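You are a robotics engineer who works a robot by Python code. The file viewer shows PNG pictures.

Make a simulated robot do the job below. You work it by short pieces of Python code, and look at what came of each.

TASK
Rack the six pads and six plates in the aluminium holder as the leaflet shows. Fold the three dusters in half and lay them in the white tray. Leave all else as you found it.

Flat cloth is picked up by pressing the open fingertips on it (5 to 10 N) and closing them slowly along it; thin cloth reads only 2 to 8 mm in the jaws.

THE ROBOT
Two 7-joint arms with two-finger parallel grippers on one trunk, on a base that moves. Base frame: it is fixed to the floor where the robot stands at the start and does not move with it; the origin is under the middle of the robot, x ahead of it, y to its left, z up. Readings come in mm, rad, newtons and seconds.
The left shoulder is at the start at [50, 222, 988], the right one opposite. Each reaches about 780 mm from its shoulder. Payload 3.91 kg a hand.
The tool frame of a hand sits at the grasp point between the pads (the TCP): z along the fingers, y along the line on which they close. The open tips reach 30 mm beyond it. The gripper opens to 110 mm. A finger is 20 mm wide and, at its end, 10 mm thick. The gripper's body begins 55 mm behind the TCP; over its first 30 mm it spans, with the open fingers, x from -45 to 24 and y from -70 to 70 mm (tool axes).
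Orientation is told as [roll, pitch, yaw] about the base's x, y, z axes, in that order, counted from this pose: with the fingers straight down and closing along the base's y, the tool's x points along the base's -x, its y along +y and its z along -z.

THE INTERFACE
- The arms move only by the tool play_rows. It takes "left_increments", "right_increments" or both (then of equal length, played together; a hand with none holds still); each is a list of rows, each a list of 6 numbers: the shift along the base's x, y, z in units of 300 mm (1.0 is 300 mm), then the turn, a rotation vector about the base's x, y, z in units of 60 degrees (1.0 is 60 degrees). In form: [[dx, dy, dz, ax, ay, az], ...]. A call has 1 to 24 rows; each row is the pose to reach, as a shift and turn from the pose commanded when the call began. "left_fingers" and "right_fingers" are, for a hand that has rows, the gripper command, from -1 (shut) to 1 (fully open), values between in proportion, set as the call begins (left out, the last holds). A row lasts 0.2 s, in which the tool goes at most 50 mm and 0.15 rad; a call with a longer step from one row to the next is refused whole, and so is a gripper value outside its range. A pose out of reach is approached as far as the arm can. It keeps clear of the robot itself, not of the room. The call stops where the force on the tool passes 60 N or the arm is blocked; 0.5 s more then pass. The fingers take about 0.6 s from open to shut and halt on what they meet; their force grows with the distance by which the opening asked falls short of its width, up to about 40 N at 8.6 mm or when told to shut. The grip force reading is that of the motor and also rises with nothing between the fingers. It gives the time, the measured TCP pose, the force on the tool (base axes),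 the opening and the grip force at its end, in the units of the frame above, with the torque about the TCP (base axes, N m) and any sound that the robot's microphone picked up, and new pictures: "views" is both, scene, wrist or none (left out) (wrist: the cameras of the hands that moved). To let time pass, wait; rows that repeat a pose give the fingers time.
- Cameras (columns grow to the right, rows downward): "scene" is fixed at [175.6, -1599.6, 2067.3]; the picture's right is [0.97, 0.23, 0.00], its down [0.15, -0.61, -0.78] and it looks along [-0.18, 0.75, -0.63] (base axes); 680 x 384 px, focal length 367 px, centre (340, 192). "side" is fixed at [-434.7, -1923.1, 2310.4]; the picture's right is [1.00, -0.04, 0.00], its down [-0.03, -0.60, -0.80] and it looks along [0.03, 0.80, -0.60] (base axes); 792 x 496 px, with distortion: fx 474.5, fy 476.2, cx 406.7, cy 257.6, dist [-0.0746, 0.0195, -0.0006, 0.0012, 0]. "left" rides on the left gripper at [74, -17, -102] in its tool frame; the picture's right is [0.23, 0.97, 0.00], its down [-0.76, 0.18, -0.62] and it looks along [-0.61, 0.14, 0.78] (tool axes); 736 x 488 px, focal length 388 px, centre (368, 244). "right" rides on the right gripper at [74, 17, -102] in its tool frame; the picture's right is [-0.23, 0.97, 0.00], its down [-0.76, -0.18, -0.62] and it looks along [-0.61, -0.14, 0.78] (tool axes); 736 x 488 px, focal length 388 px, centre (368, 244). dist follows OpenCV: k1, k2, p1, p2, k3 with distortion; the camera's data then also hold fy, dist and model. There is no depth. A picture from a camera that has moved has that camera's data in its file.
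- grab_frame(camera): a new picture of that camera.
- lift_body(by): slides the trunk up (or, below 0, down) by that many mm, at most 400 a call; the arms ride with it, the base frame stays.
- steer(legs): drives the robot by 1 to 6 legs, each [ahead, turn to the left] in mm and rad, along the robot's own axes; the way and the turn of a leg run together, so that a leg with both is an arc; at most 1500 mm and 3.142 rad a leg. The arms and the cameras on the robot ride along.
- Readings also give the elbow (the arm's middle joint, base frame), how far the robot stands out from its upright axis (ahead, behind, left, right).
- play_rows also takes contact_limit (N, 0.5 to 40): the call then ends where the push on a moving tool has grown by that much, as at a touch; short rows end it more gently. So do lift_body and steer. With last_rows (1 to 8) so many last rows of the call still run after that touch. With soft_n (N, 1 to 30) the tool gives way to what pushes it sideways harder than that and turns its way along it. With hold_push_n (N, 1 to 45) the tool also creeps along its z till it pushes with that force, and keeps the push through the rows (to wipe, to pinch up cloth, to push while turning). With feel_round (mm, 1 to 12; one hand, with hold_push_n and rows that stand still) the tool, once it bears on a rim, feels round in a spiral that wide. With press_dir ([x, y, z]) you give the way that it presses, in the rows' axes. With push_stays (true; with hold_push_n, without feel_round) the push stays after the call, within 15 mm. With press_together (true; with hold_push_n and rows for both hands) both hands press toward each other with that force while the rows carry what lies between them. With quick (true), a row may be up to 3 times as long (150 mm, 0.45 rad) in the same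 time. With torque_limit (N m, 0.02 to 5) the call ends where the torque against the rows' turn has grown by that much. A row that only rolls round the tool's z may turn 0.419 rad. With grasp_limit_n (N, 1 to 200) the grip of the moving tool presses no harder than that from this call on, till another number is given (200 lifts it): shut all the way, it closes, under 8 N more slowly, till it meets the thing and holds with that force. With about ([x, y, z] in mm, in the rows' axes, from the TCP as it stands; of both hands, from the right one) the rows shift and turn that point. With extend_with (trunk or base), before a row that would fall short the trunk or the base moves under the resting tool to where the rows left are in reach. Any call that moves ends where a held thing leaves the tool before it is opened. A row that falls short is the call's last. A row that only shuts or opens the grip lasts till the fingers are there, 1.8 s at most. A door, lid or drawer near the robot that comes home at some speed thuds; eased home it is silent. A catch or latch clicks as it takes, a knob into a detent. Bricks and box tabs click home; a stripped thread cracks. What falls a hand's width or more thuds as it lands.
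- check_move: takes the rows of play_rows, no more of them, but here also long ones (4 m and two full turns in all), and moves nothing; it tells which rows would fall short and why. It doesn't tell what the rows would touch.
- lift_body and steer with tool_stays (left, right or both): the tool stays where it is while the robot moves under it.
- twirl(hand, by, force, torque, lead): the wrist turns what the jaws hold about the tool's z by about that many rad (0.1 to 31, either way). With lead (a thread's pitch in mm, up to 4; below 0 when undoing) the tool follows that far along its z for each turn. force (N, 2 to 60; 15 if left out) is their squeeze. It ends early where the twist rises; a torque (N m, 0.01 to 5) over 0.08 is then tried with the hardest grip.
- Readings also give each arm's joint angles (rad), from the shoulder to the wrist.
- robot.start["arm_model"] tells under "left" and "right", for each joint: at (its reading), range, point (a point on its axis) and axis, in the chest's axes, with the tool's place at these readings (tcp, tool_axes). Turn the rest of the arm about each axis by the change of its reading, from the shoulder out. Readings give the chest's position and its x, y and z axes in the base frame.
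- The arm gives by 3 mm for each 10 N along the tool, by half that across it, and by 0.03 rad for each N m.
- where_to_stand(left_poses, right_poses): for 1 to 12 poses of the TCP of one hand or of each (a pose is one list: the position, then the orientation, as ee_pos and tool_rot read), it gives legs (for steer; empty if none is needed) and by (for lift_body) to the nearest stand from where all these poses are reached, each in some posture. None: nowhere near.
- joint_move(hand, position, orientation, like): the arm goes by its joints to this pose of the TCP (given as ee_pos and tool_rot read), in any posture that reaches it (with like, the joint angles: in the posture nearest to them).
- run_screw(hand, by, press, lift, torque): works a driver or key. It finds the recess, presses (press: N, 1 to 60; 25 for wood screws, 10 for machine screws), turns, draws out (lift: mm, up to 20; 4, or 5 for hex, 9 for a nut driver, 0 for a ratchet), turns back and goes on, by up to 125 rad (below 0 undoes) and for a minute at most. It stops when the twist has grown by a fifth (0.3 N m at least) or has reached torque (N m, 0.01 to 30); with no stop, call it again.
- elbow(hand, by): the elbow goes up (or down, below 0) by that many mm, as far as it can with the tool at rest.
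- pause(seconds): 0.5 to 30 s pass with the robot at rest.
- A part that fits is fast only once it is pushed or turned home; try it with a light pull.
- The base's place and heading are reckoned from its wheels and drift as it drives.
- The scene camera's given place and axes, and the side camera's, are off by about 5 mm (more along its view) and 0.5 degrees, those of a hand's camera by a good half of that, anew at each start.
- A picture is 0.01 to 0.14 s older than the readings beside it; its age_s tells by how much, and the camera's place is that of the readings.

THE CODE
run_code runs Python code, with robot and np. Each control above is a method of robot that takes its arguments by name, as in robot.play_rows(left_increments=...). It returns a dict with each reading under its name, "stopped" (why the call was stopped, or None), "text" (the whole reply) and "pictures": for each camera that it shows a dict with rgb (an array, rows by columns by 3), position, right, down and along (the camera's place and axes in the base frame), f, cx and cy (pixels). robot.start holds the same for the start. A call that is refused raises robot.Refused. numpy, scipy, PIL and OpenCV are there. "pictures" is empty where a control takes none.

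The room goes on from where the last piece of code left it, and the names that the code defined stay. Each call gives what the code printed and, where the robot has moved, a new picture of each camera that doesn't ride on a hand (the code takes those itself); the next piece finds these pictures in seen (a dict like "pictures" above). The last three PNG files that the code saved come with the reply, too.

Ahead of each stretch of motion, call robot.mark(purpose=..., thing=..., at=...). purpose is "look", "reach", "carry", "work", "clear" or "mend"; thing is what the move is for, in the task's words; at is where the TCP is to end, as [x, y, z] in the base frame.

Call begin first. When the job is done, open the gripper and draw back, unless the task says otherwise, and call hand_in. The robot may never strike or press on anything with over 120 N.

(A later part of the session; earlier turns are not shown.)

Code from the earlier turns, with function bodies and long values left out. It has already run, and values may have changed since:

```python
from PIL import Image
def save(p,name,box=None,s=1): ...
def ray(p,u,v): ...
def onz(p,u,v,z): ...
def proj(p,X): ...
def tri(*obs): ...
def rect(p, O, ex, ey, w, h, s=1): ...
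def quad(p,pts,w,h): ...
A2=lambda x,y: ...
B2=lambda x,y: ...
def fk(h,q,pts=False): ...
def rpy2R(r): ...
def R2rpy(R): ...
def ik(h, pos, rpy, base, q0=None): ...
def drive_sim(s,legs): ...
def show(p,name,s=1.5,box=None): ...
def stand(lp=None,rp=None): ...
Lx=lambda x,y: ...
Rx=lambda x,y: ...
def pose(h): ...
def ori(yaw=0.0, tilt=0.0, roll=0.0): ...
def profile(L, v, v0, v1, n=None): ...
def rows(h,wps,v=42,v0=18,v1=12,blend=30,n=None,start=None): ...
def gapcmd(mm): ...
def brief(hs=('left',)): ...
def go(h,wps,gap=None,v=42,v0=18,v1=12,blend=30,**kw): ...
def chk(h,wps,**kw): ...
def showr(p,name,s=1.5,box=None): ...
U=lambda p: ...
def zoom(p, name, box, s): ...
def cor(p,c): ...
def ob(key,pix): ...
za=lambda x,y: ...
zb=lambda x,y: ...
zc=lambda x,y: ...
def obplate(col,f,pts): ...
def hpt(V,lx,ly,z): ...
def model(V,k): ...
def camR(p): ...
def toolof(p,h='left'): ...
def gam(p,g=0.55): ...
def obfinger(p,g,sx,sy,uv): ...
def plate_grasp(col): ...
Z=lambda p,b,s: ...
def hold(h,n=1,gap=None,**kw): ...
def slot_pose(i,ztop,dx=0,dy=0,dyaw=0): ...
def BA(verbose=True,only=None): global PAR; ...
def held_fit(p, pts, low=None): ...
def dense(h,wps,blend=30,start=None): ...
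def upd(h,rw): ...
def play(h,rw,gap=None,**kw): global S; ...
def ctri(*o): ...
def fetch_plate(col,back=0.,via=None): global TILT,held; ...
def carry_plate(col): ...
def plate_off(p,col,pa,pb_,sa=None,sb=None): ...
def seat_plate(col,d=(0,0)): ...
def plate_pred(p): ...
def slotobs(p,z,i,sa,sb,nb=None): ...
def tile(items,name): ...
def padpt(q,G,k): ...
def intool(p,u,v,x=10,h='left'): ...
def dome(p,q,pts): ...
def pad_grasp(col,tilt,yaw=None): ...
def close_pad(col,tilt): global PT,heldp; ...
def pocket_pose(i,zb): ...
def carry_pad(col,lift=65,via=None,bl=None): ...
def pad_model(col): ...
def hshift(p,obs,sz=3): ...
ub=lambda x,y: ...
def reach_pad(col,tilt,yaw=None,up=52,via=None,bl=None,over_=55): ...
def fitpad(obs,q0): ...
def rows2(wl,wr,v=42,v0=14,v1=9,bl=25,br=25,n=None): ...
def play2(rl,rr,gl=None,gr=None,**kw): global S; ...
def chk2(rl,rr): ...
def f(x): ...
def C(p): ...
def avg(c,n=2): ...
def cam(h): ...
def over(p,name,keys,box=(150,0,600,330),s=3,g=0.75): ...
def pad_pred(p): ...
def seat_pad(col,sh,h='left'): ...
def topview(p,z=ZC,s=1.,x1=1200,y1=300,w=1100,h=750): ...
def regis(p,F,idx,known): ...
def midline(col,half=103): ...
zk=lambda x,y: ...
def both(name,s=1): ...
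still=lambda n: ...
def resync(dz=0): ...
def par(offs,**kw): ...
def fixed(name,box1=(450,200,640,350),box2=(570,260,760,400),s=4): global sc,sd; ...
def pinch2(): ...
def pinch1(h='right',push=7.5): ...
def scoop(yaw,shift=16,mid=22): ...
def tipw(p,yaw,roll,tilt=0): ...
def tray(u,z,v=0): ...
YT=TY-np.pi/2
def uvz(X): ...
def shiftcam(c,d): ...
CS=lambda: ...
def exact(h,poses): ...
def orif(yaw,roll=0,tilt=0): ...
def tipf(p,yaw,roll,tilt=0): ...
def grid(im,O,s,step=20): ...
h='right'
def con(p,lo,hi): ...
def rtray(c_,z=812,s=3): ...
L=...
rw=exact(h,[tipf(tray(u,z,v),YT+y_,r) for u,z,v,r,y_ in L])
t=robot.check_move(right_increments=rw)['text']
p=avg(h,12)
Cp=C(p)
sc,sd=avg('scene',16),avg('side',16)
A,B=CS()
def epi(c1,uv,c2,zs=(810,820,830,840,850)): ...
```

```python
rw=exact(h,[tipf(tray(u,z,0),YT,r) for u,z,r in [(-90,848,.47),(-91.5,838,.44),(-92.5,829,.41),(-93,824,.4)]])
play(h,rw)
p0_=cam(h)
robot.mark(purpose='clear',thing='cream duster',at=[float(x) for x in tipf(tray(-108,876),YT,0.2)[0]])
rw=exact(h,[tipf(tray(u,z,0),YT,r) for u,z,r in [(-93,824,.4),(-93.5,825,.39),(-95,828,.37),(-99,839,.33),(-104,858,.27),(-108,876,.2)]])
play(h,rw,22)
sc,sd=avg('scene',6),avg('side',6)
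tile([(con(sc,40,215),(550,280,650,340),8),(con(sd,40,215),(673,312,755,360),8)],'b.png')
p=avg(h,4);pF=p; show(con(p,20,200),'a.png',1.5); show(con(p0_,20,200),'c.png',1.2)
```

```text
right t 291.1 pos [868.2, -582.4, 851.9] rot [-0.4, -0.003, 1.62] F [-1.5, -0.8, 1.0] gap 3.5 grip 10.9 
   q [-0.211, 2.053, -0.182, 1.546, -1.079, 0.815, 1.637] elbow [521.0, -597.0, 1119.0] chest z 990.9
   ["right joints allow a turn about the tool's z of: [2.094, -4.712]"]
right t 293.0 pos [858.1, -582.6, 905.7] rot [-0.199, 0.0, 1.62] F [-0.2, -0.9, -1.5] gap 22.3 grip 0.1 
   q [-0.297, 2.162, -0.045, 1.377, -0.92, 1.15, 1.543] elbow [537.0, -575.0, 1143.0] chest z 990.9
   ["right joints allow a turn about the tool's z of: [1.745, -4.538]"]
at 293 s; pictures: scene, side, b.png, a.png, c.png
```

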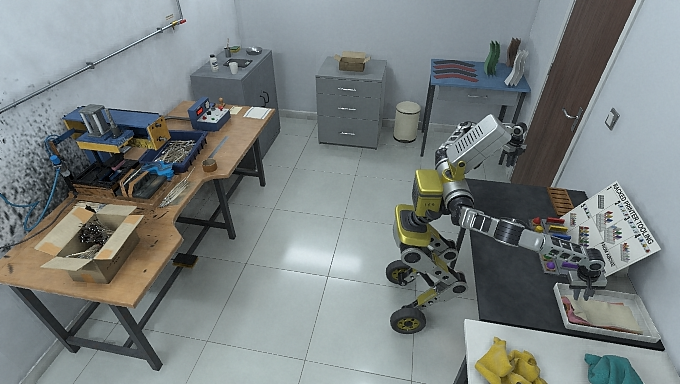

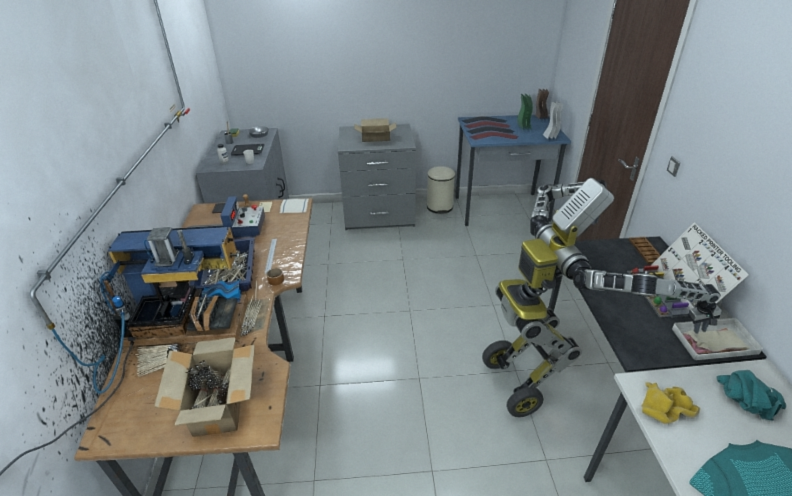

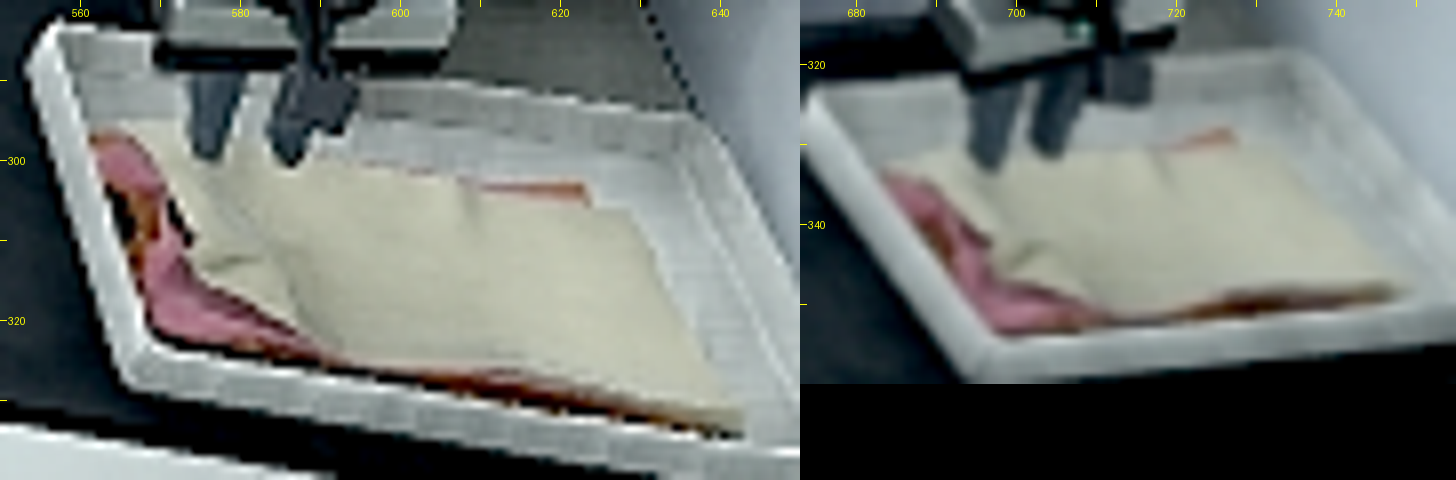

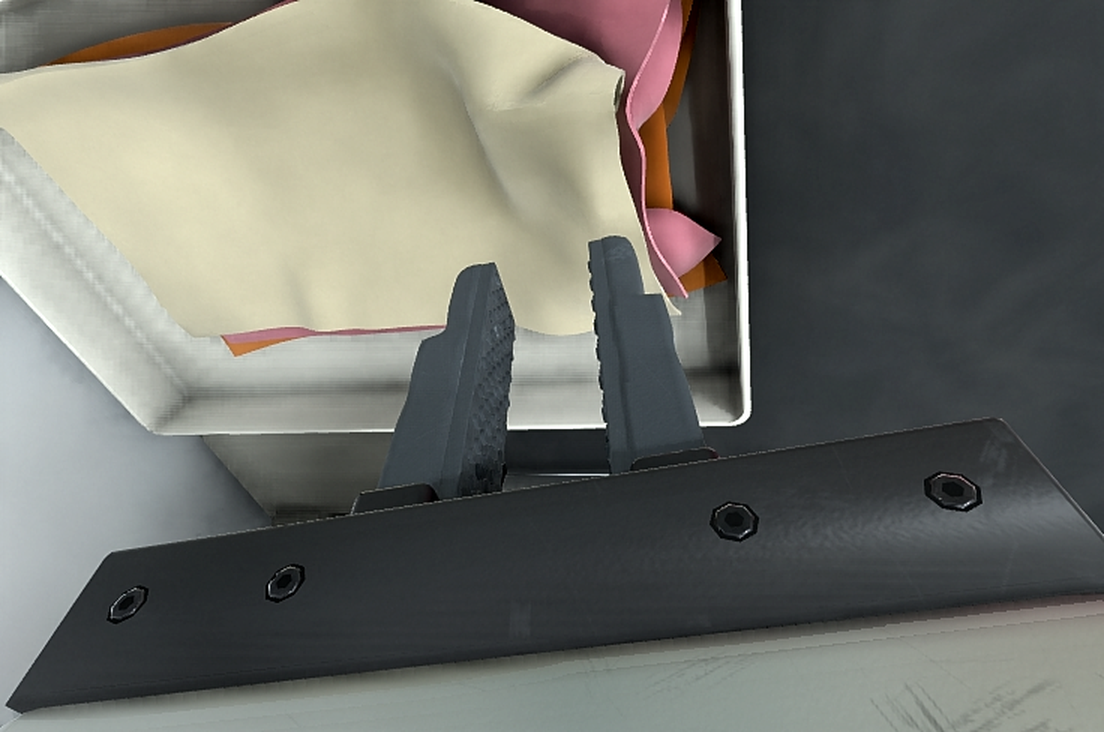

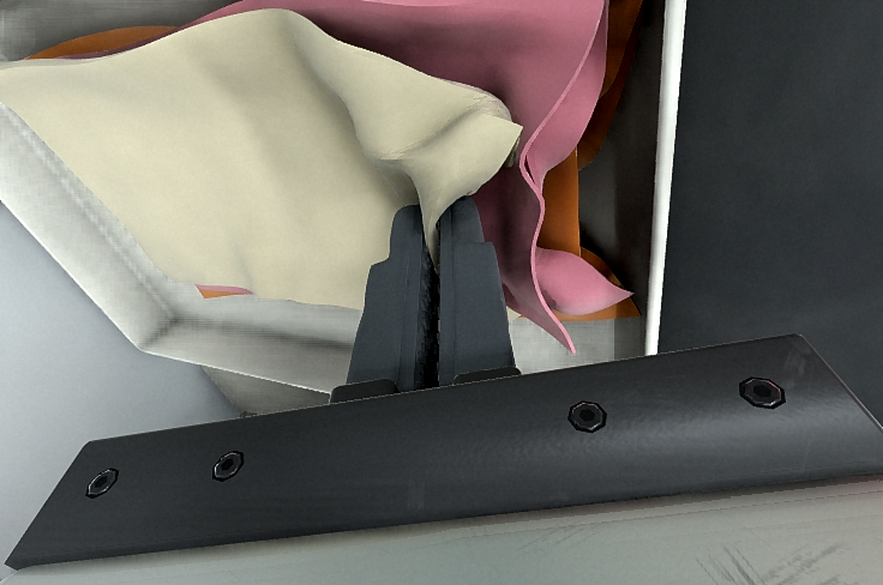

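```python
Cp=C(pF);C0=C(p0_);A,B=CS()
for nm,o in [('pink top corner',[(C0,574/1.2,352/1.2),(Cp,686/1.5,296/1.5)]),('pink bottom corner',[(C0,634/1.2,294/1.2),(Cp,722/1.5,240/1.5)]),
             ('cream top corner',[(A,565.3,295.3),(Cp,681/1.5,314/1.5)]),('cream crease corner',[(A,574.3,314.3),(Cp,624/1.5,72/1.5)]),('cream crease hump',[(A,578,313),(Cp,545/1.5,95/1.5)])]:
    X,e=tri(*o);print(nm,uvz(X).round(0),e)
show(con(pF,40,200),'a.png',4,(280,0,520,250))
sc,sd=avg('scene',12),avg('side',12)
tile([(con(sc,60,215),(555,290,600,330),17),(con(sd,60,215),(678,322,720,358),17)],'b.png')
Image.fromarray(np.vstack([rtray(con(A,60,215),820),rtray(con(Cp,50,200),820)])).save('c.png')
```

```text
pink top corner [-139.   25.  847.] [1.0, 1.0]
pink bottom corner [-152.   19.  827.] [0.2, 0.2]
cream top corner [-137.   33.  843.] [1.3, 1.3]
cream crease corner [-125.  -41.  833.] [5.2, 5.2]
cream crease hump [-106.  -36.  834.] [0.3, 0.3]
at 293 s; pictures: a.png, b.png, c.png
```

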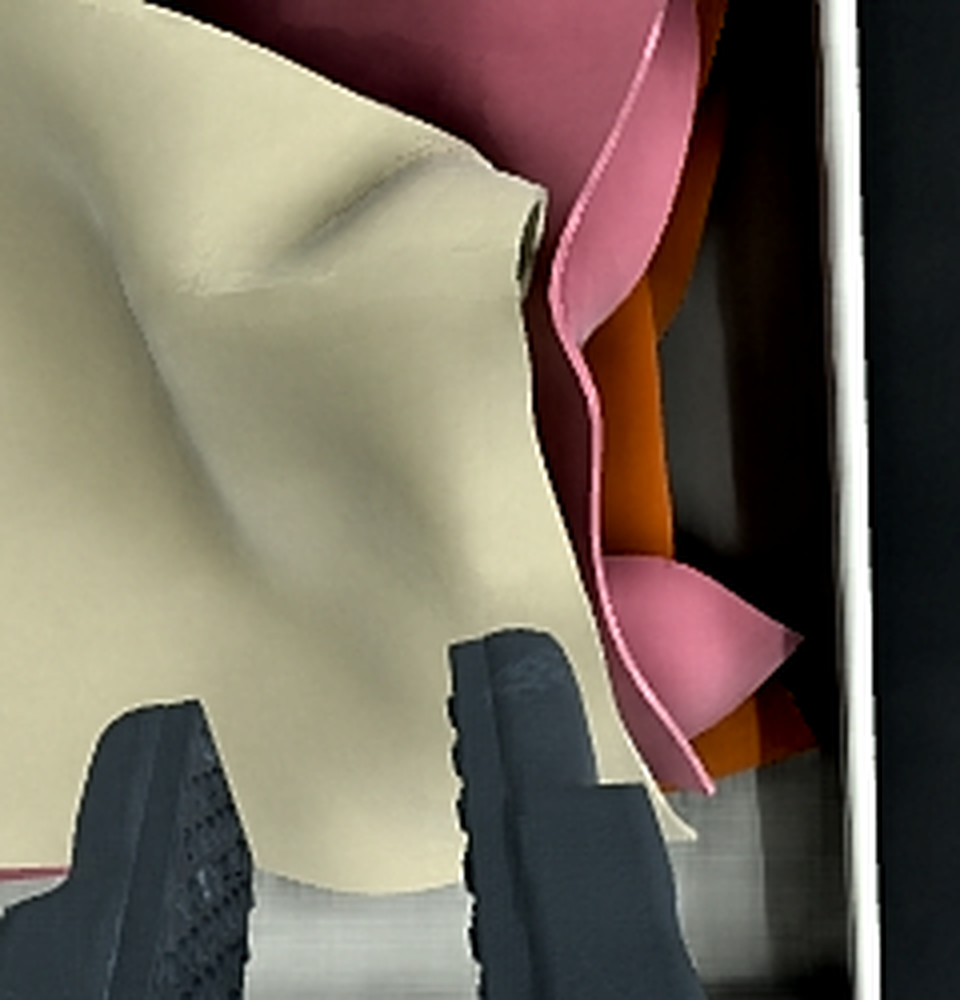

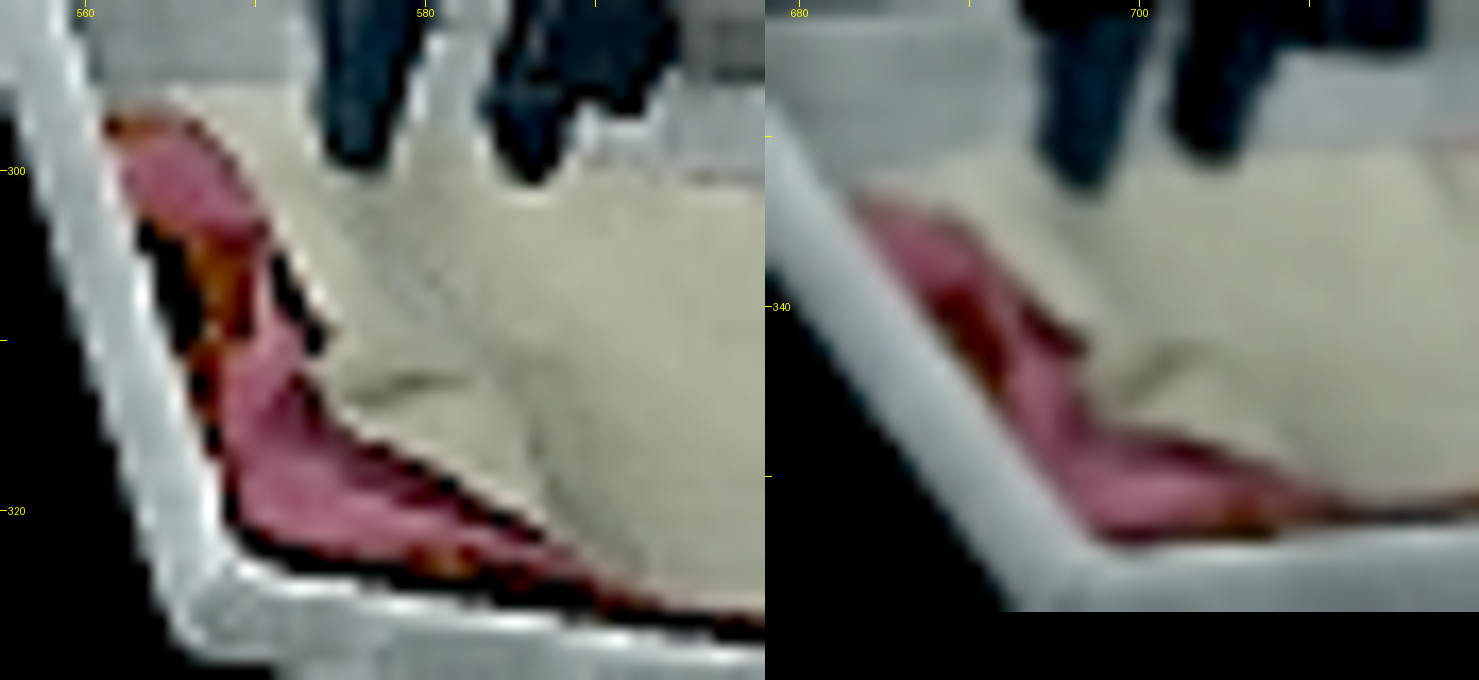

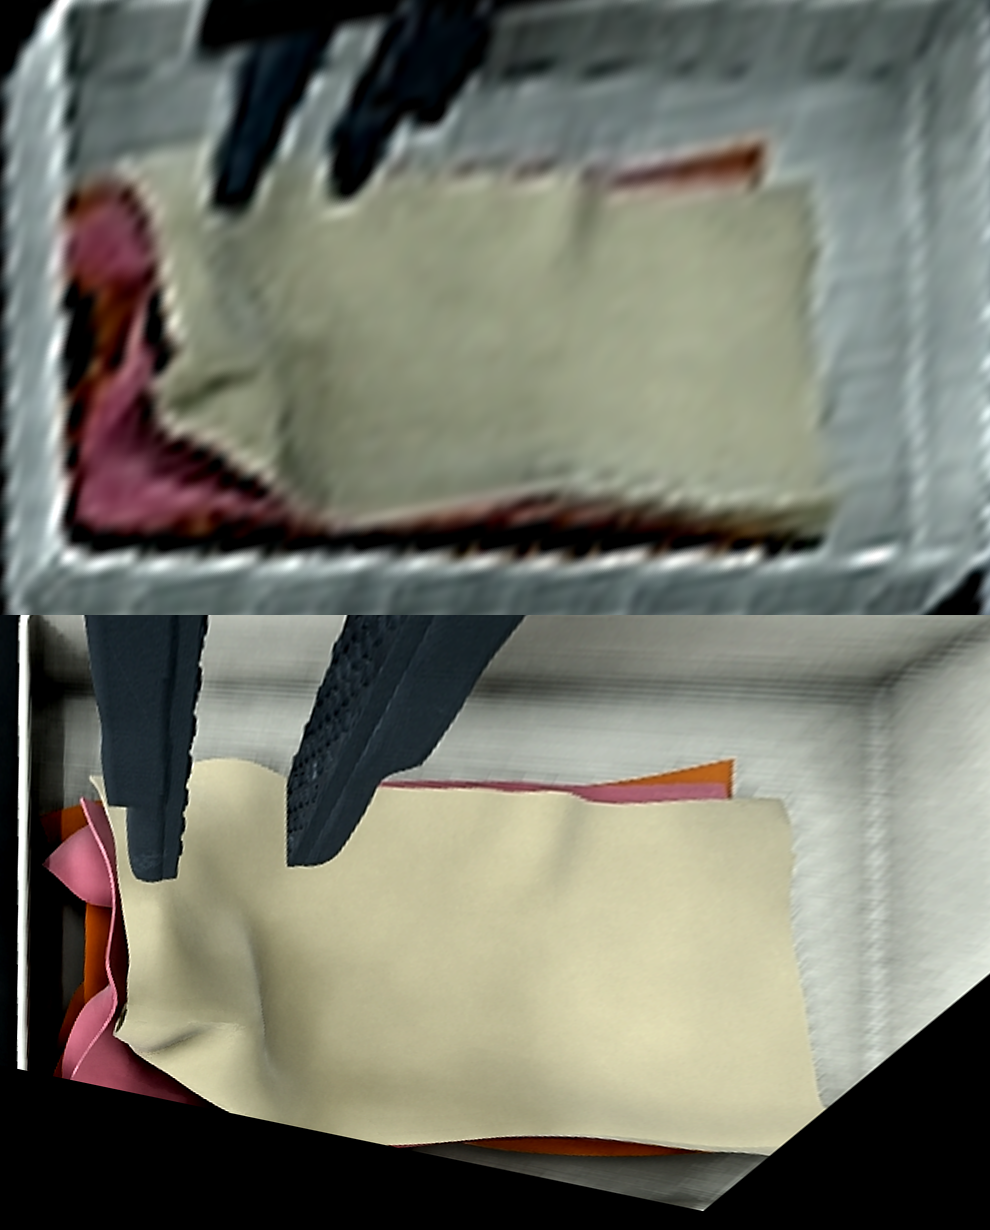

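```python
robot.mark(purpose='work',thing='dusters in the white tray',at=[float(x) for x in tipf(tray(-114,822,10),YT,0.2)[0]])
rw=exact(h,[tipf(tray(u,z,v),YT,0.2) for u,z,v in [(-105,864,4),(-102,850,9)]])
play(h,rw)
rw=exact(h,[tipf(tray(u,z,10),YT,0.2) for u,z in [(-103,843),(-105,837),(-108,832),(-111,828),(-113,825),(-114,822)]])
play(h,rw,contact_limit=7)
sc,sd=avg('scene',4),avg('side',4)
tile([(con(sc,40,215),(550,280,650,340),8),(con(sd,40,215),(673,312,755,360),8)],'b.png')
p=avg(h,3); show(con(p,20,200),'a.png',1.5)
```

```text
right t 293.8 pos [864.1, -573.1, 879.1] rot [-0.201, 0.0, 1.62] F [-0.1, -1.3, 0.7] gap 22.3 grip 0.0 
   q [-0.367, 2.159, -0.03, 1.403, -0.929, 1.077, 1.574] elbow [547.0, -574.0, 1137.0] chest z 990.9
   ["right joints allow a turn about the tool's z of: [1.745, -4.712]"]
right t 295.6 pos [852.0, -573.4, 851.4] rot [-0.202, 0.0, 1.62] F [-0.9, -0.2, 0.5] gap 22.3 grip 0.1 
   q [-0.339, 2.126, -0.094, 1.482, -0.972, 1.0, 1.606] elbow [541.0, -581.0, 1131.0] chest z 990.9
   ["right joints allow a turn about the tool's z of: [1.92, -4.712]"]
at 296 s; pictures: scene, side, b.png, a.png
```

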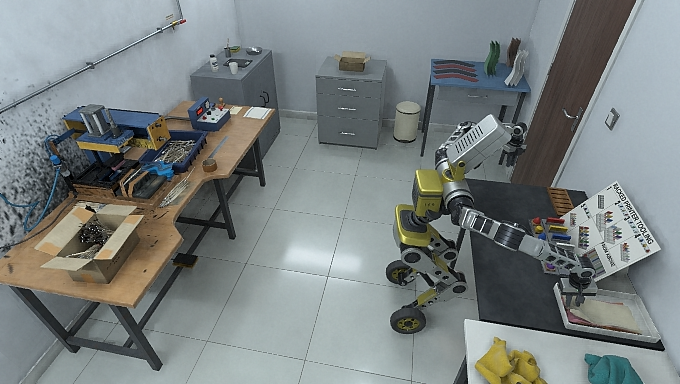

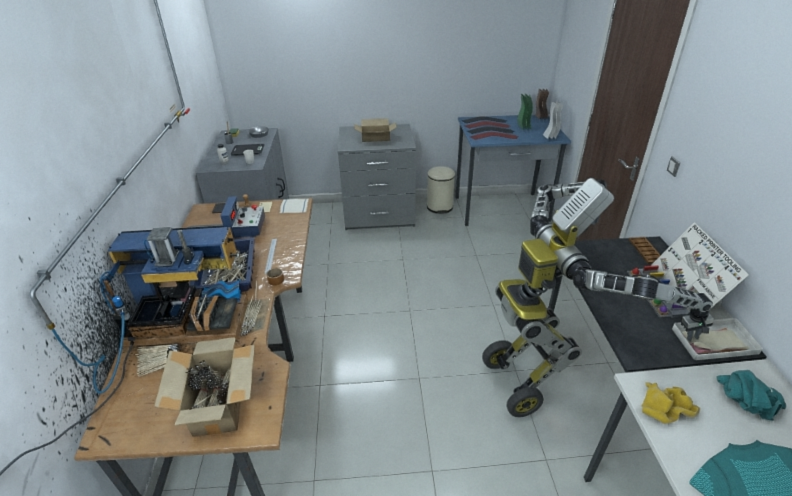

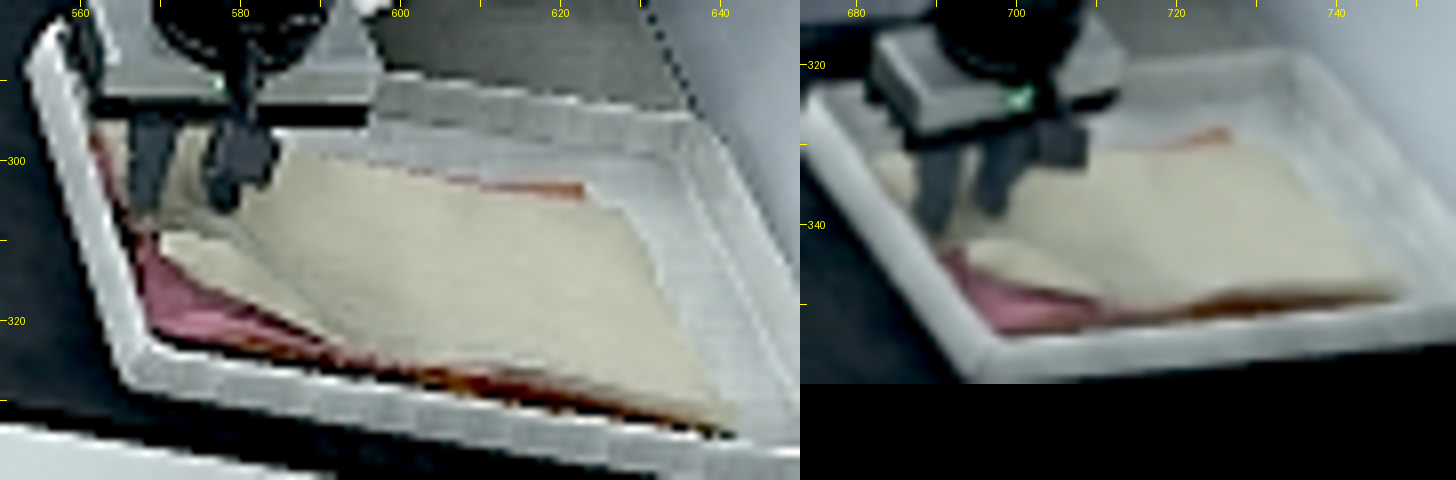

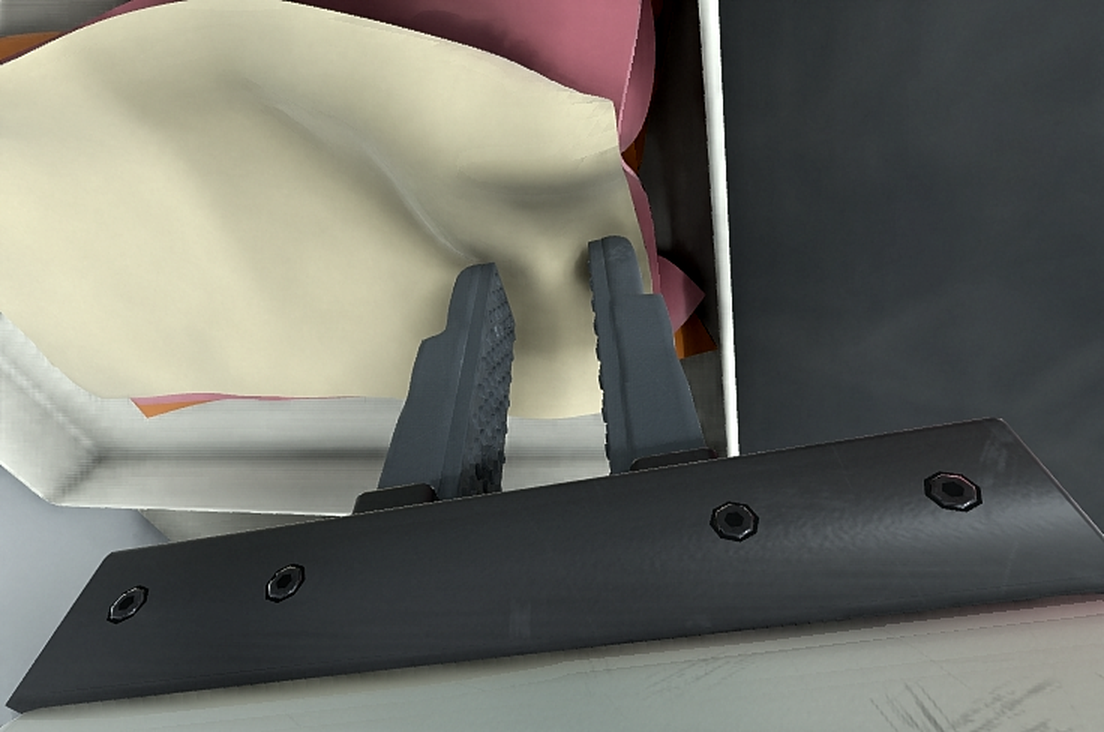

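```python
rw=exact(h,[tipf(tray(u,z,10),YT,0.2) for u,z in [(-114,820),(-114,818),(-114,816.5)]])
play(h,rw,contact_limit=5)
pG=cam(h)
robot.mark(purpose='clear',thing='dusters in the white tray',at=[float(x) for x in tipf(tray(-120,885,0),YT,0.2)[0]])
go(h,[tipf(tray(-115,845,10),YT,0.2),tipf(tray(-120,885,0),YT,0.2)],v=25,v0=8,v1=10)
sc,sd=avg('scene',8),avg('side',8)
tile([(con(sc,40,215),(550,280,650,340),8),(con(sd,40,215),(673,312,755,360),8)],'b.png')
p=avg(h,4);pH=p; show(con(p,20,200),'a.png',1.5); show(con(pG,20,200),'c.png',1.2)
```

```text
right t 296.5 pos [851.9, -573.3, 846.5] rot [-0.201, 0.0, 1.62] F [-1.3, -0.9, 1.7] gap 22.3 grip 0.0 
   q [-0.349, 2.122, -0.094, 1.484, -0.976, 0.99, 1.607] elbow [542.0, -581.0, 1129.0] chest z 990.9
   ["right joints allow a turn about the tool's z of: [1.92, -4.712]"]
right t 297.9 pos [846.9, -583.6, 914.4] rot [-0.202, 0.0, 1.62] F [-1.4, 0.2, -2.4] gap 22.3 grip 0.1 
   q [-0.215, 2.169, -0.103, 1.419, -0.918, 1.159, 1.548] elbow [524.0, -577.0, 1149.0] chest z 990.9
   ["right joints allow a turn about the tool's z of: [1.745, -4.712]"]
at 298 s; pictures: scene, side, b.png, a.png, c.png
```

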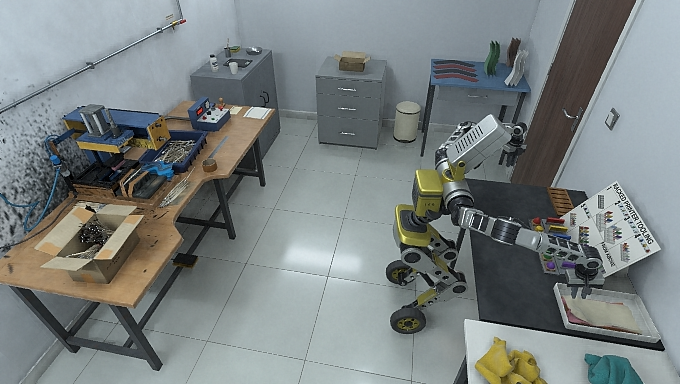

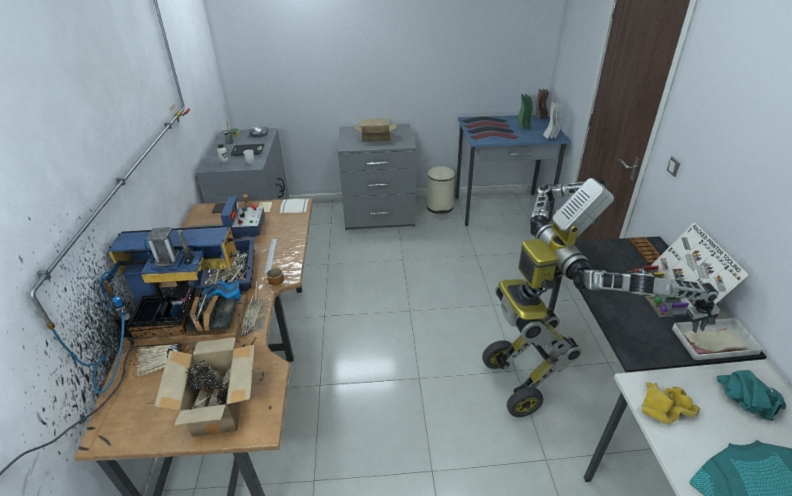

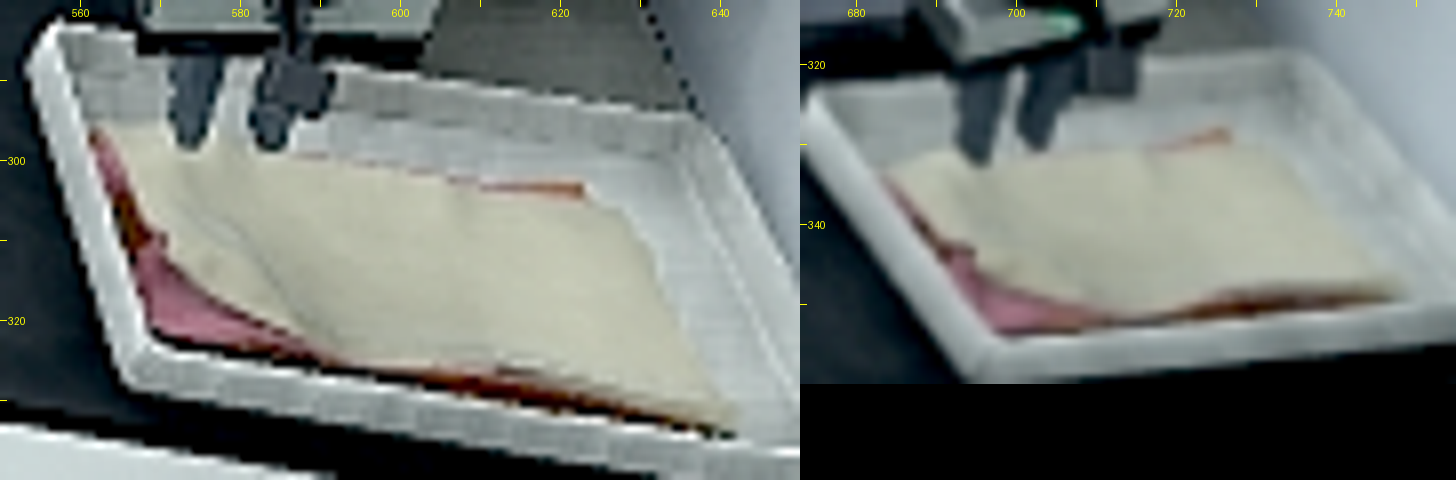

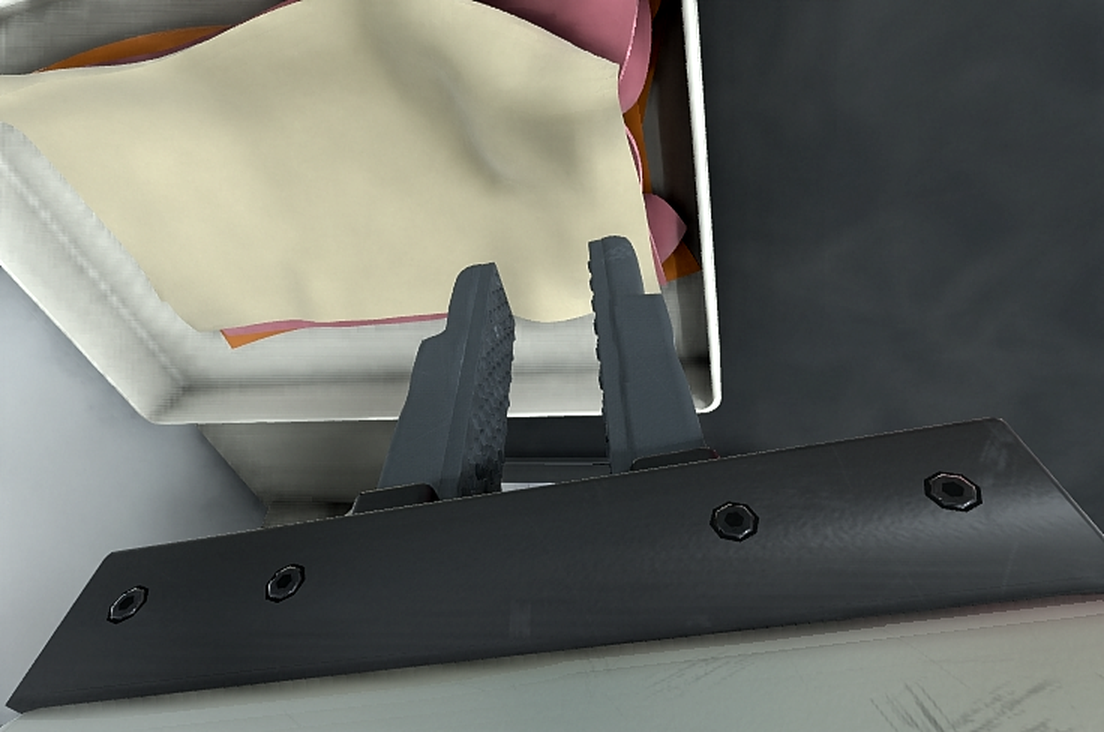

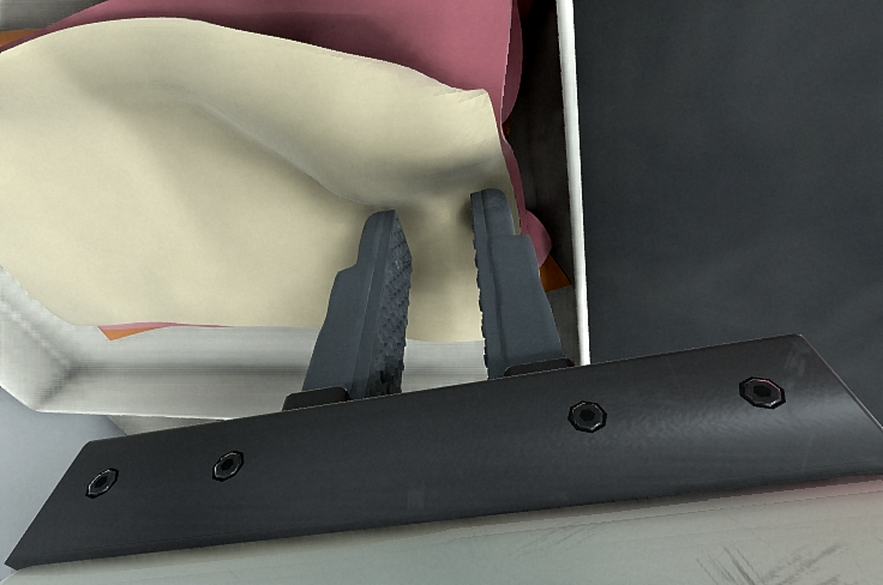

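```python
Cp=C(pH);C0=C(pG);A,B=CS()
sc,sd=avg('scene',12),avg('side',12);A,B=CS()
tile([(con(sc,60,215),(555,290,600,330),17),(con(sd,60,215),(678,322,720,358),17)],'b.png')
show(con(pH,40,200),'a.png',4,(280,0,520,250))
X,e=tri((C0,488/1.2,92/1.2),(Cp,618/1.5,64/1.5));print('crease corner',uvz(X).round(0),e)
print(epi(Cp,(618/1.5,64/1.5),A))
print(epi(Cp,(618/1.5,64/1.5),B))
Image.fromarray(np.vstack([rtray(con(A,60,215),820),rtray(con(Cp,50,200),820)])).save('c.png')
```

```text
crease corner [-144.  -45.  864.] [1.5, 1.5]
[(810, [-134.0, -33.0], [567.5, 314.6]), (820, [-135.0, -36.0], [568.3, 313.5]), (830, [-137.0, -38.0], [569.0, 312.5]), (840, [-139.0, -40.0], [569.8, 311.4]), (850, [-140.0, -42.0], [570.5, 310.3])]
[(810, [-134.0, -33.0], [691.8, 348.5]), (820, [-135.0, -36.0], [692.6, 347.3]), (830, [-137.0, -38.0], [693.4, 346.1]), (840, [-139.0, -40.0], [694.2, 344.9]), (850, [-140.0, -42.0], [695.0, 343.7])]
at 298 s; pictures: b.png, a.png, c.png
```

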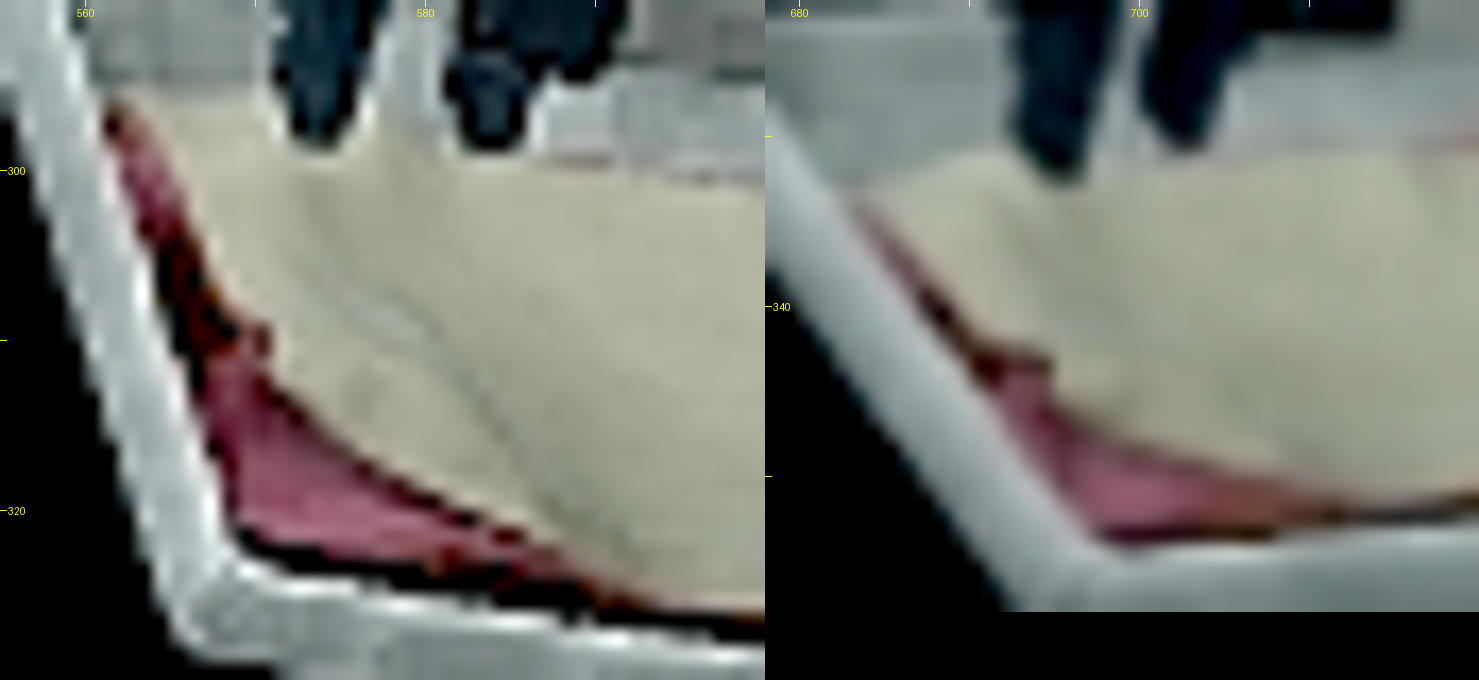

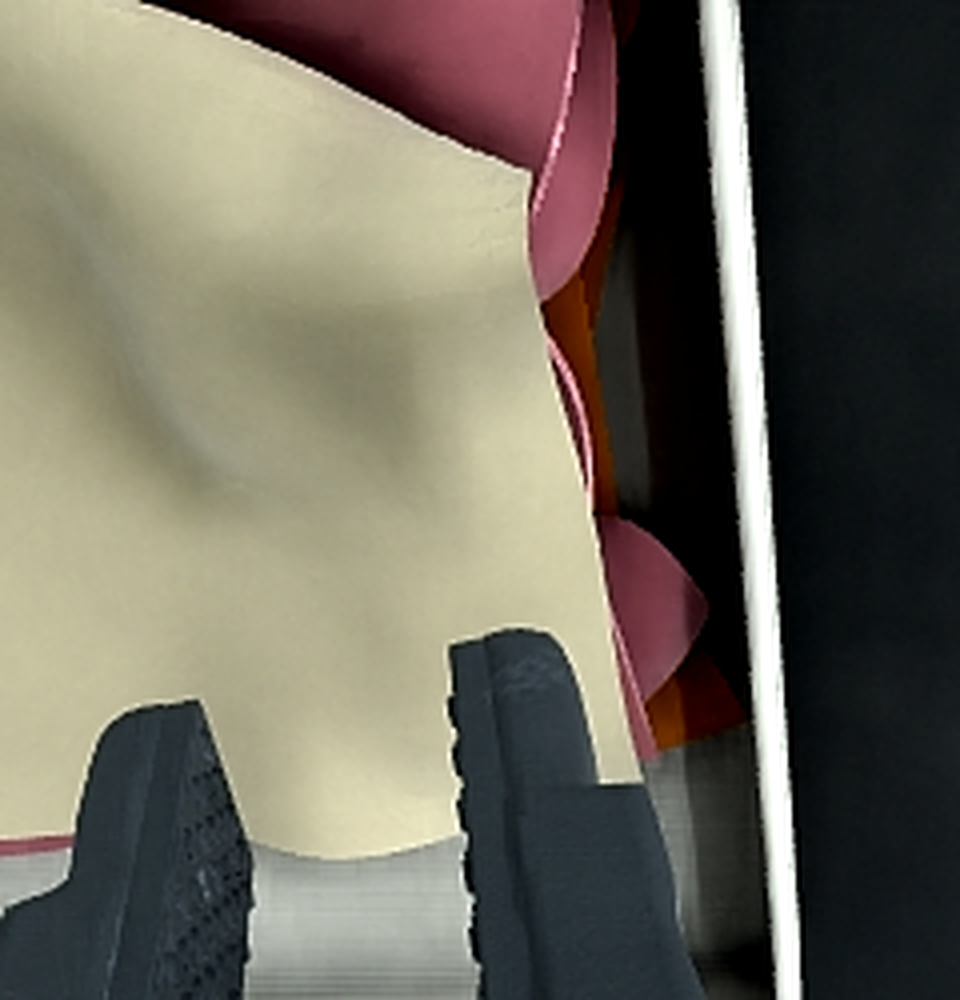

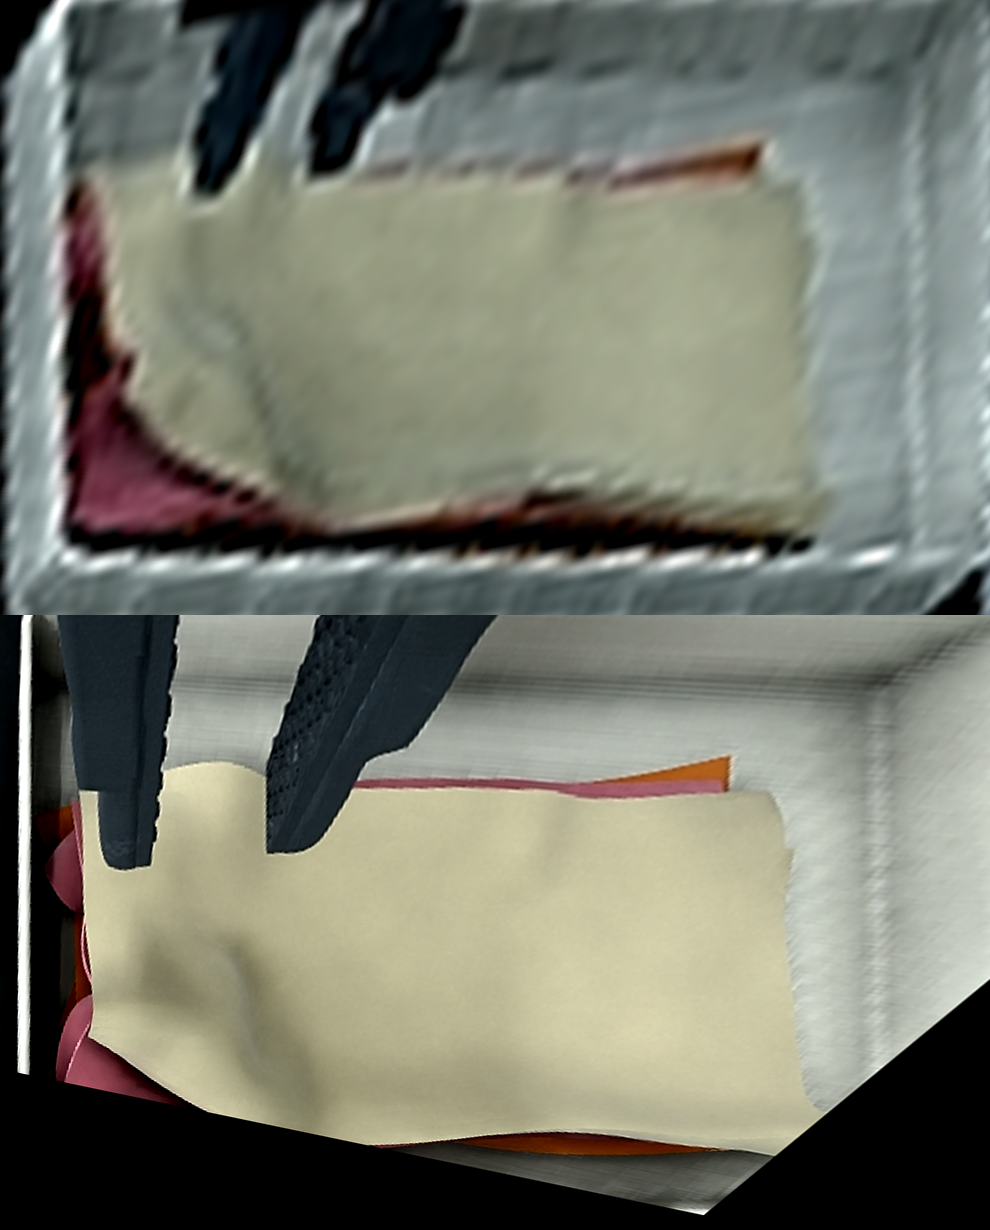

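```python
robot.mark(purpose='work',thing='dusters in the white tray',at=[float(x) for x in tipf(tray(-111,819,-43),YT,0.2)[0]])
rw=exact(h,[tipf(tray(u,z,v),YT,0.2) for u,z,v in [(-116,878,-9),(-111,865,-21),(-108,853,-27)]])
play(h,rw)
rw=exact(h,[tipf(tray(u,z,v),YT,0.2) for u,z,v in [(-108,846,-29),(-108.5,839,-33),(-109,833,-37),(-110,828,-40),(-111,823,-42),(-111,819,-43)]])
play(h,rw,contact_limit=6)
pG=cam(h)
robot.mark(purpose='clear',thing='dusters in the white tray',at=[float(x) for x in tipf(tray(-122,895,-40),YT,0.2)[0]])
go(h,[tipf(tray(-112,848,-43),YT,0.2),tipf(tray(-122,895,-40),YT,0.2)],v=28,v0=8,v1=12)
sc,sd=avg('scene',8),avg('side',8)
tile([(con(sc,40,215),(550,280,650,340),8),(con(sd,40,215),(673,312,755,360),8)],'b.png')
p=avg(h,6);pH=p; show(con(p,20,200),'a.png',1.5); show(con(pG,20,200),'c.png',1.2)
```

```text
right t 298.9 pos [859.6, -609.5, 882.8] rot [-0.201, -0.002, 1.62] F [-2.0, -0.8, -0.1] gap 22.3 grip 0.1 
   q [-0.34, 2.115, -0.065, 1.311, -0.918, 1.121, 1.466] elbow [541.0, -582.0, 1129.0] chest z 990.9
   ["right joints allow a turn about the tool's z of: [1.92, -4.538]"]
right t 300.8 pos [858.3, -625.4, 848.7] rot [-0.201, 0.0, 1.62] F [-1.0, -0.2, 1.4] gap 22.3 grip 0.1 
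   q [-0.398, 2.065, -0.072, 1.292, -0.935, 1.061, 1.431] elbow [545.0, -589.0, 1112.0] chest z 990.9
   ["right joints allow a turn about the tool's z of: [2.094, -4.538]"]
right t 302.1 pos [846.7, -623.5, 924.3] rot [-0.201, 0.0, 1.62] F [-1.7, -0.3, -1.5] gap 22.3 grip 0.1 
   q [-0.22, 2.126, -0.093, 1.276, -0.922, 1.239, 1.429] elbow [524.0, -585.0, 1137.0] chest z 990.0
   ["right joints allow a turn about the tool's z of: [1.92, -4.538]"]
at 302 s; pictures: scene, side, b.png, a.png, c.png
```

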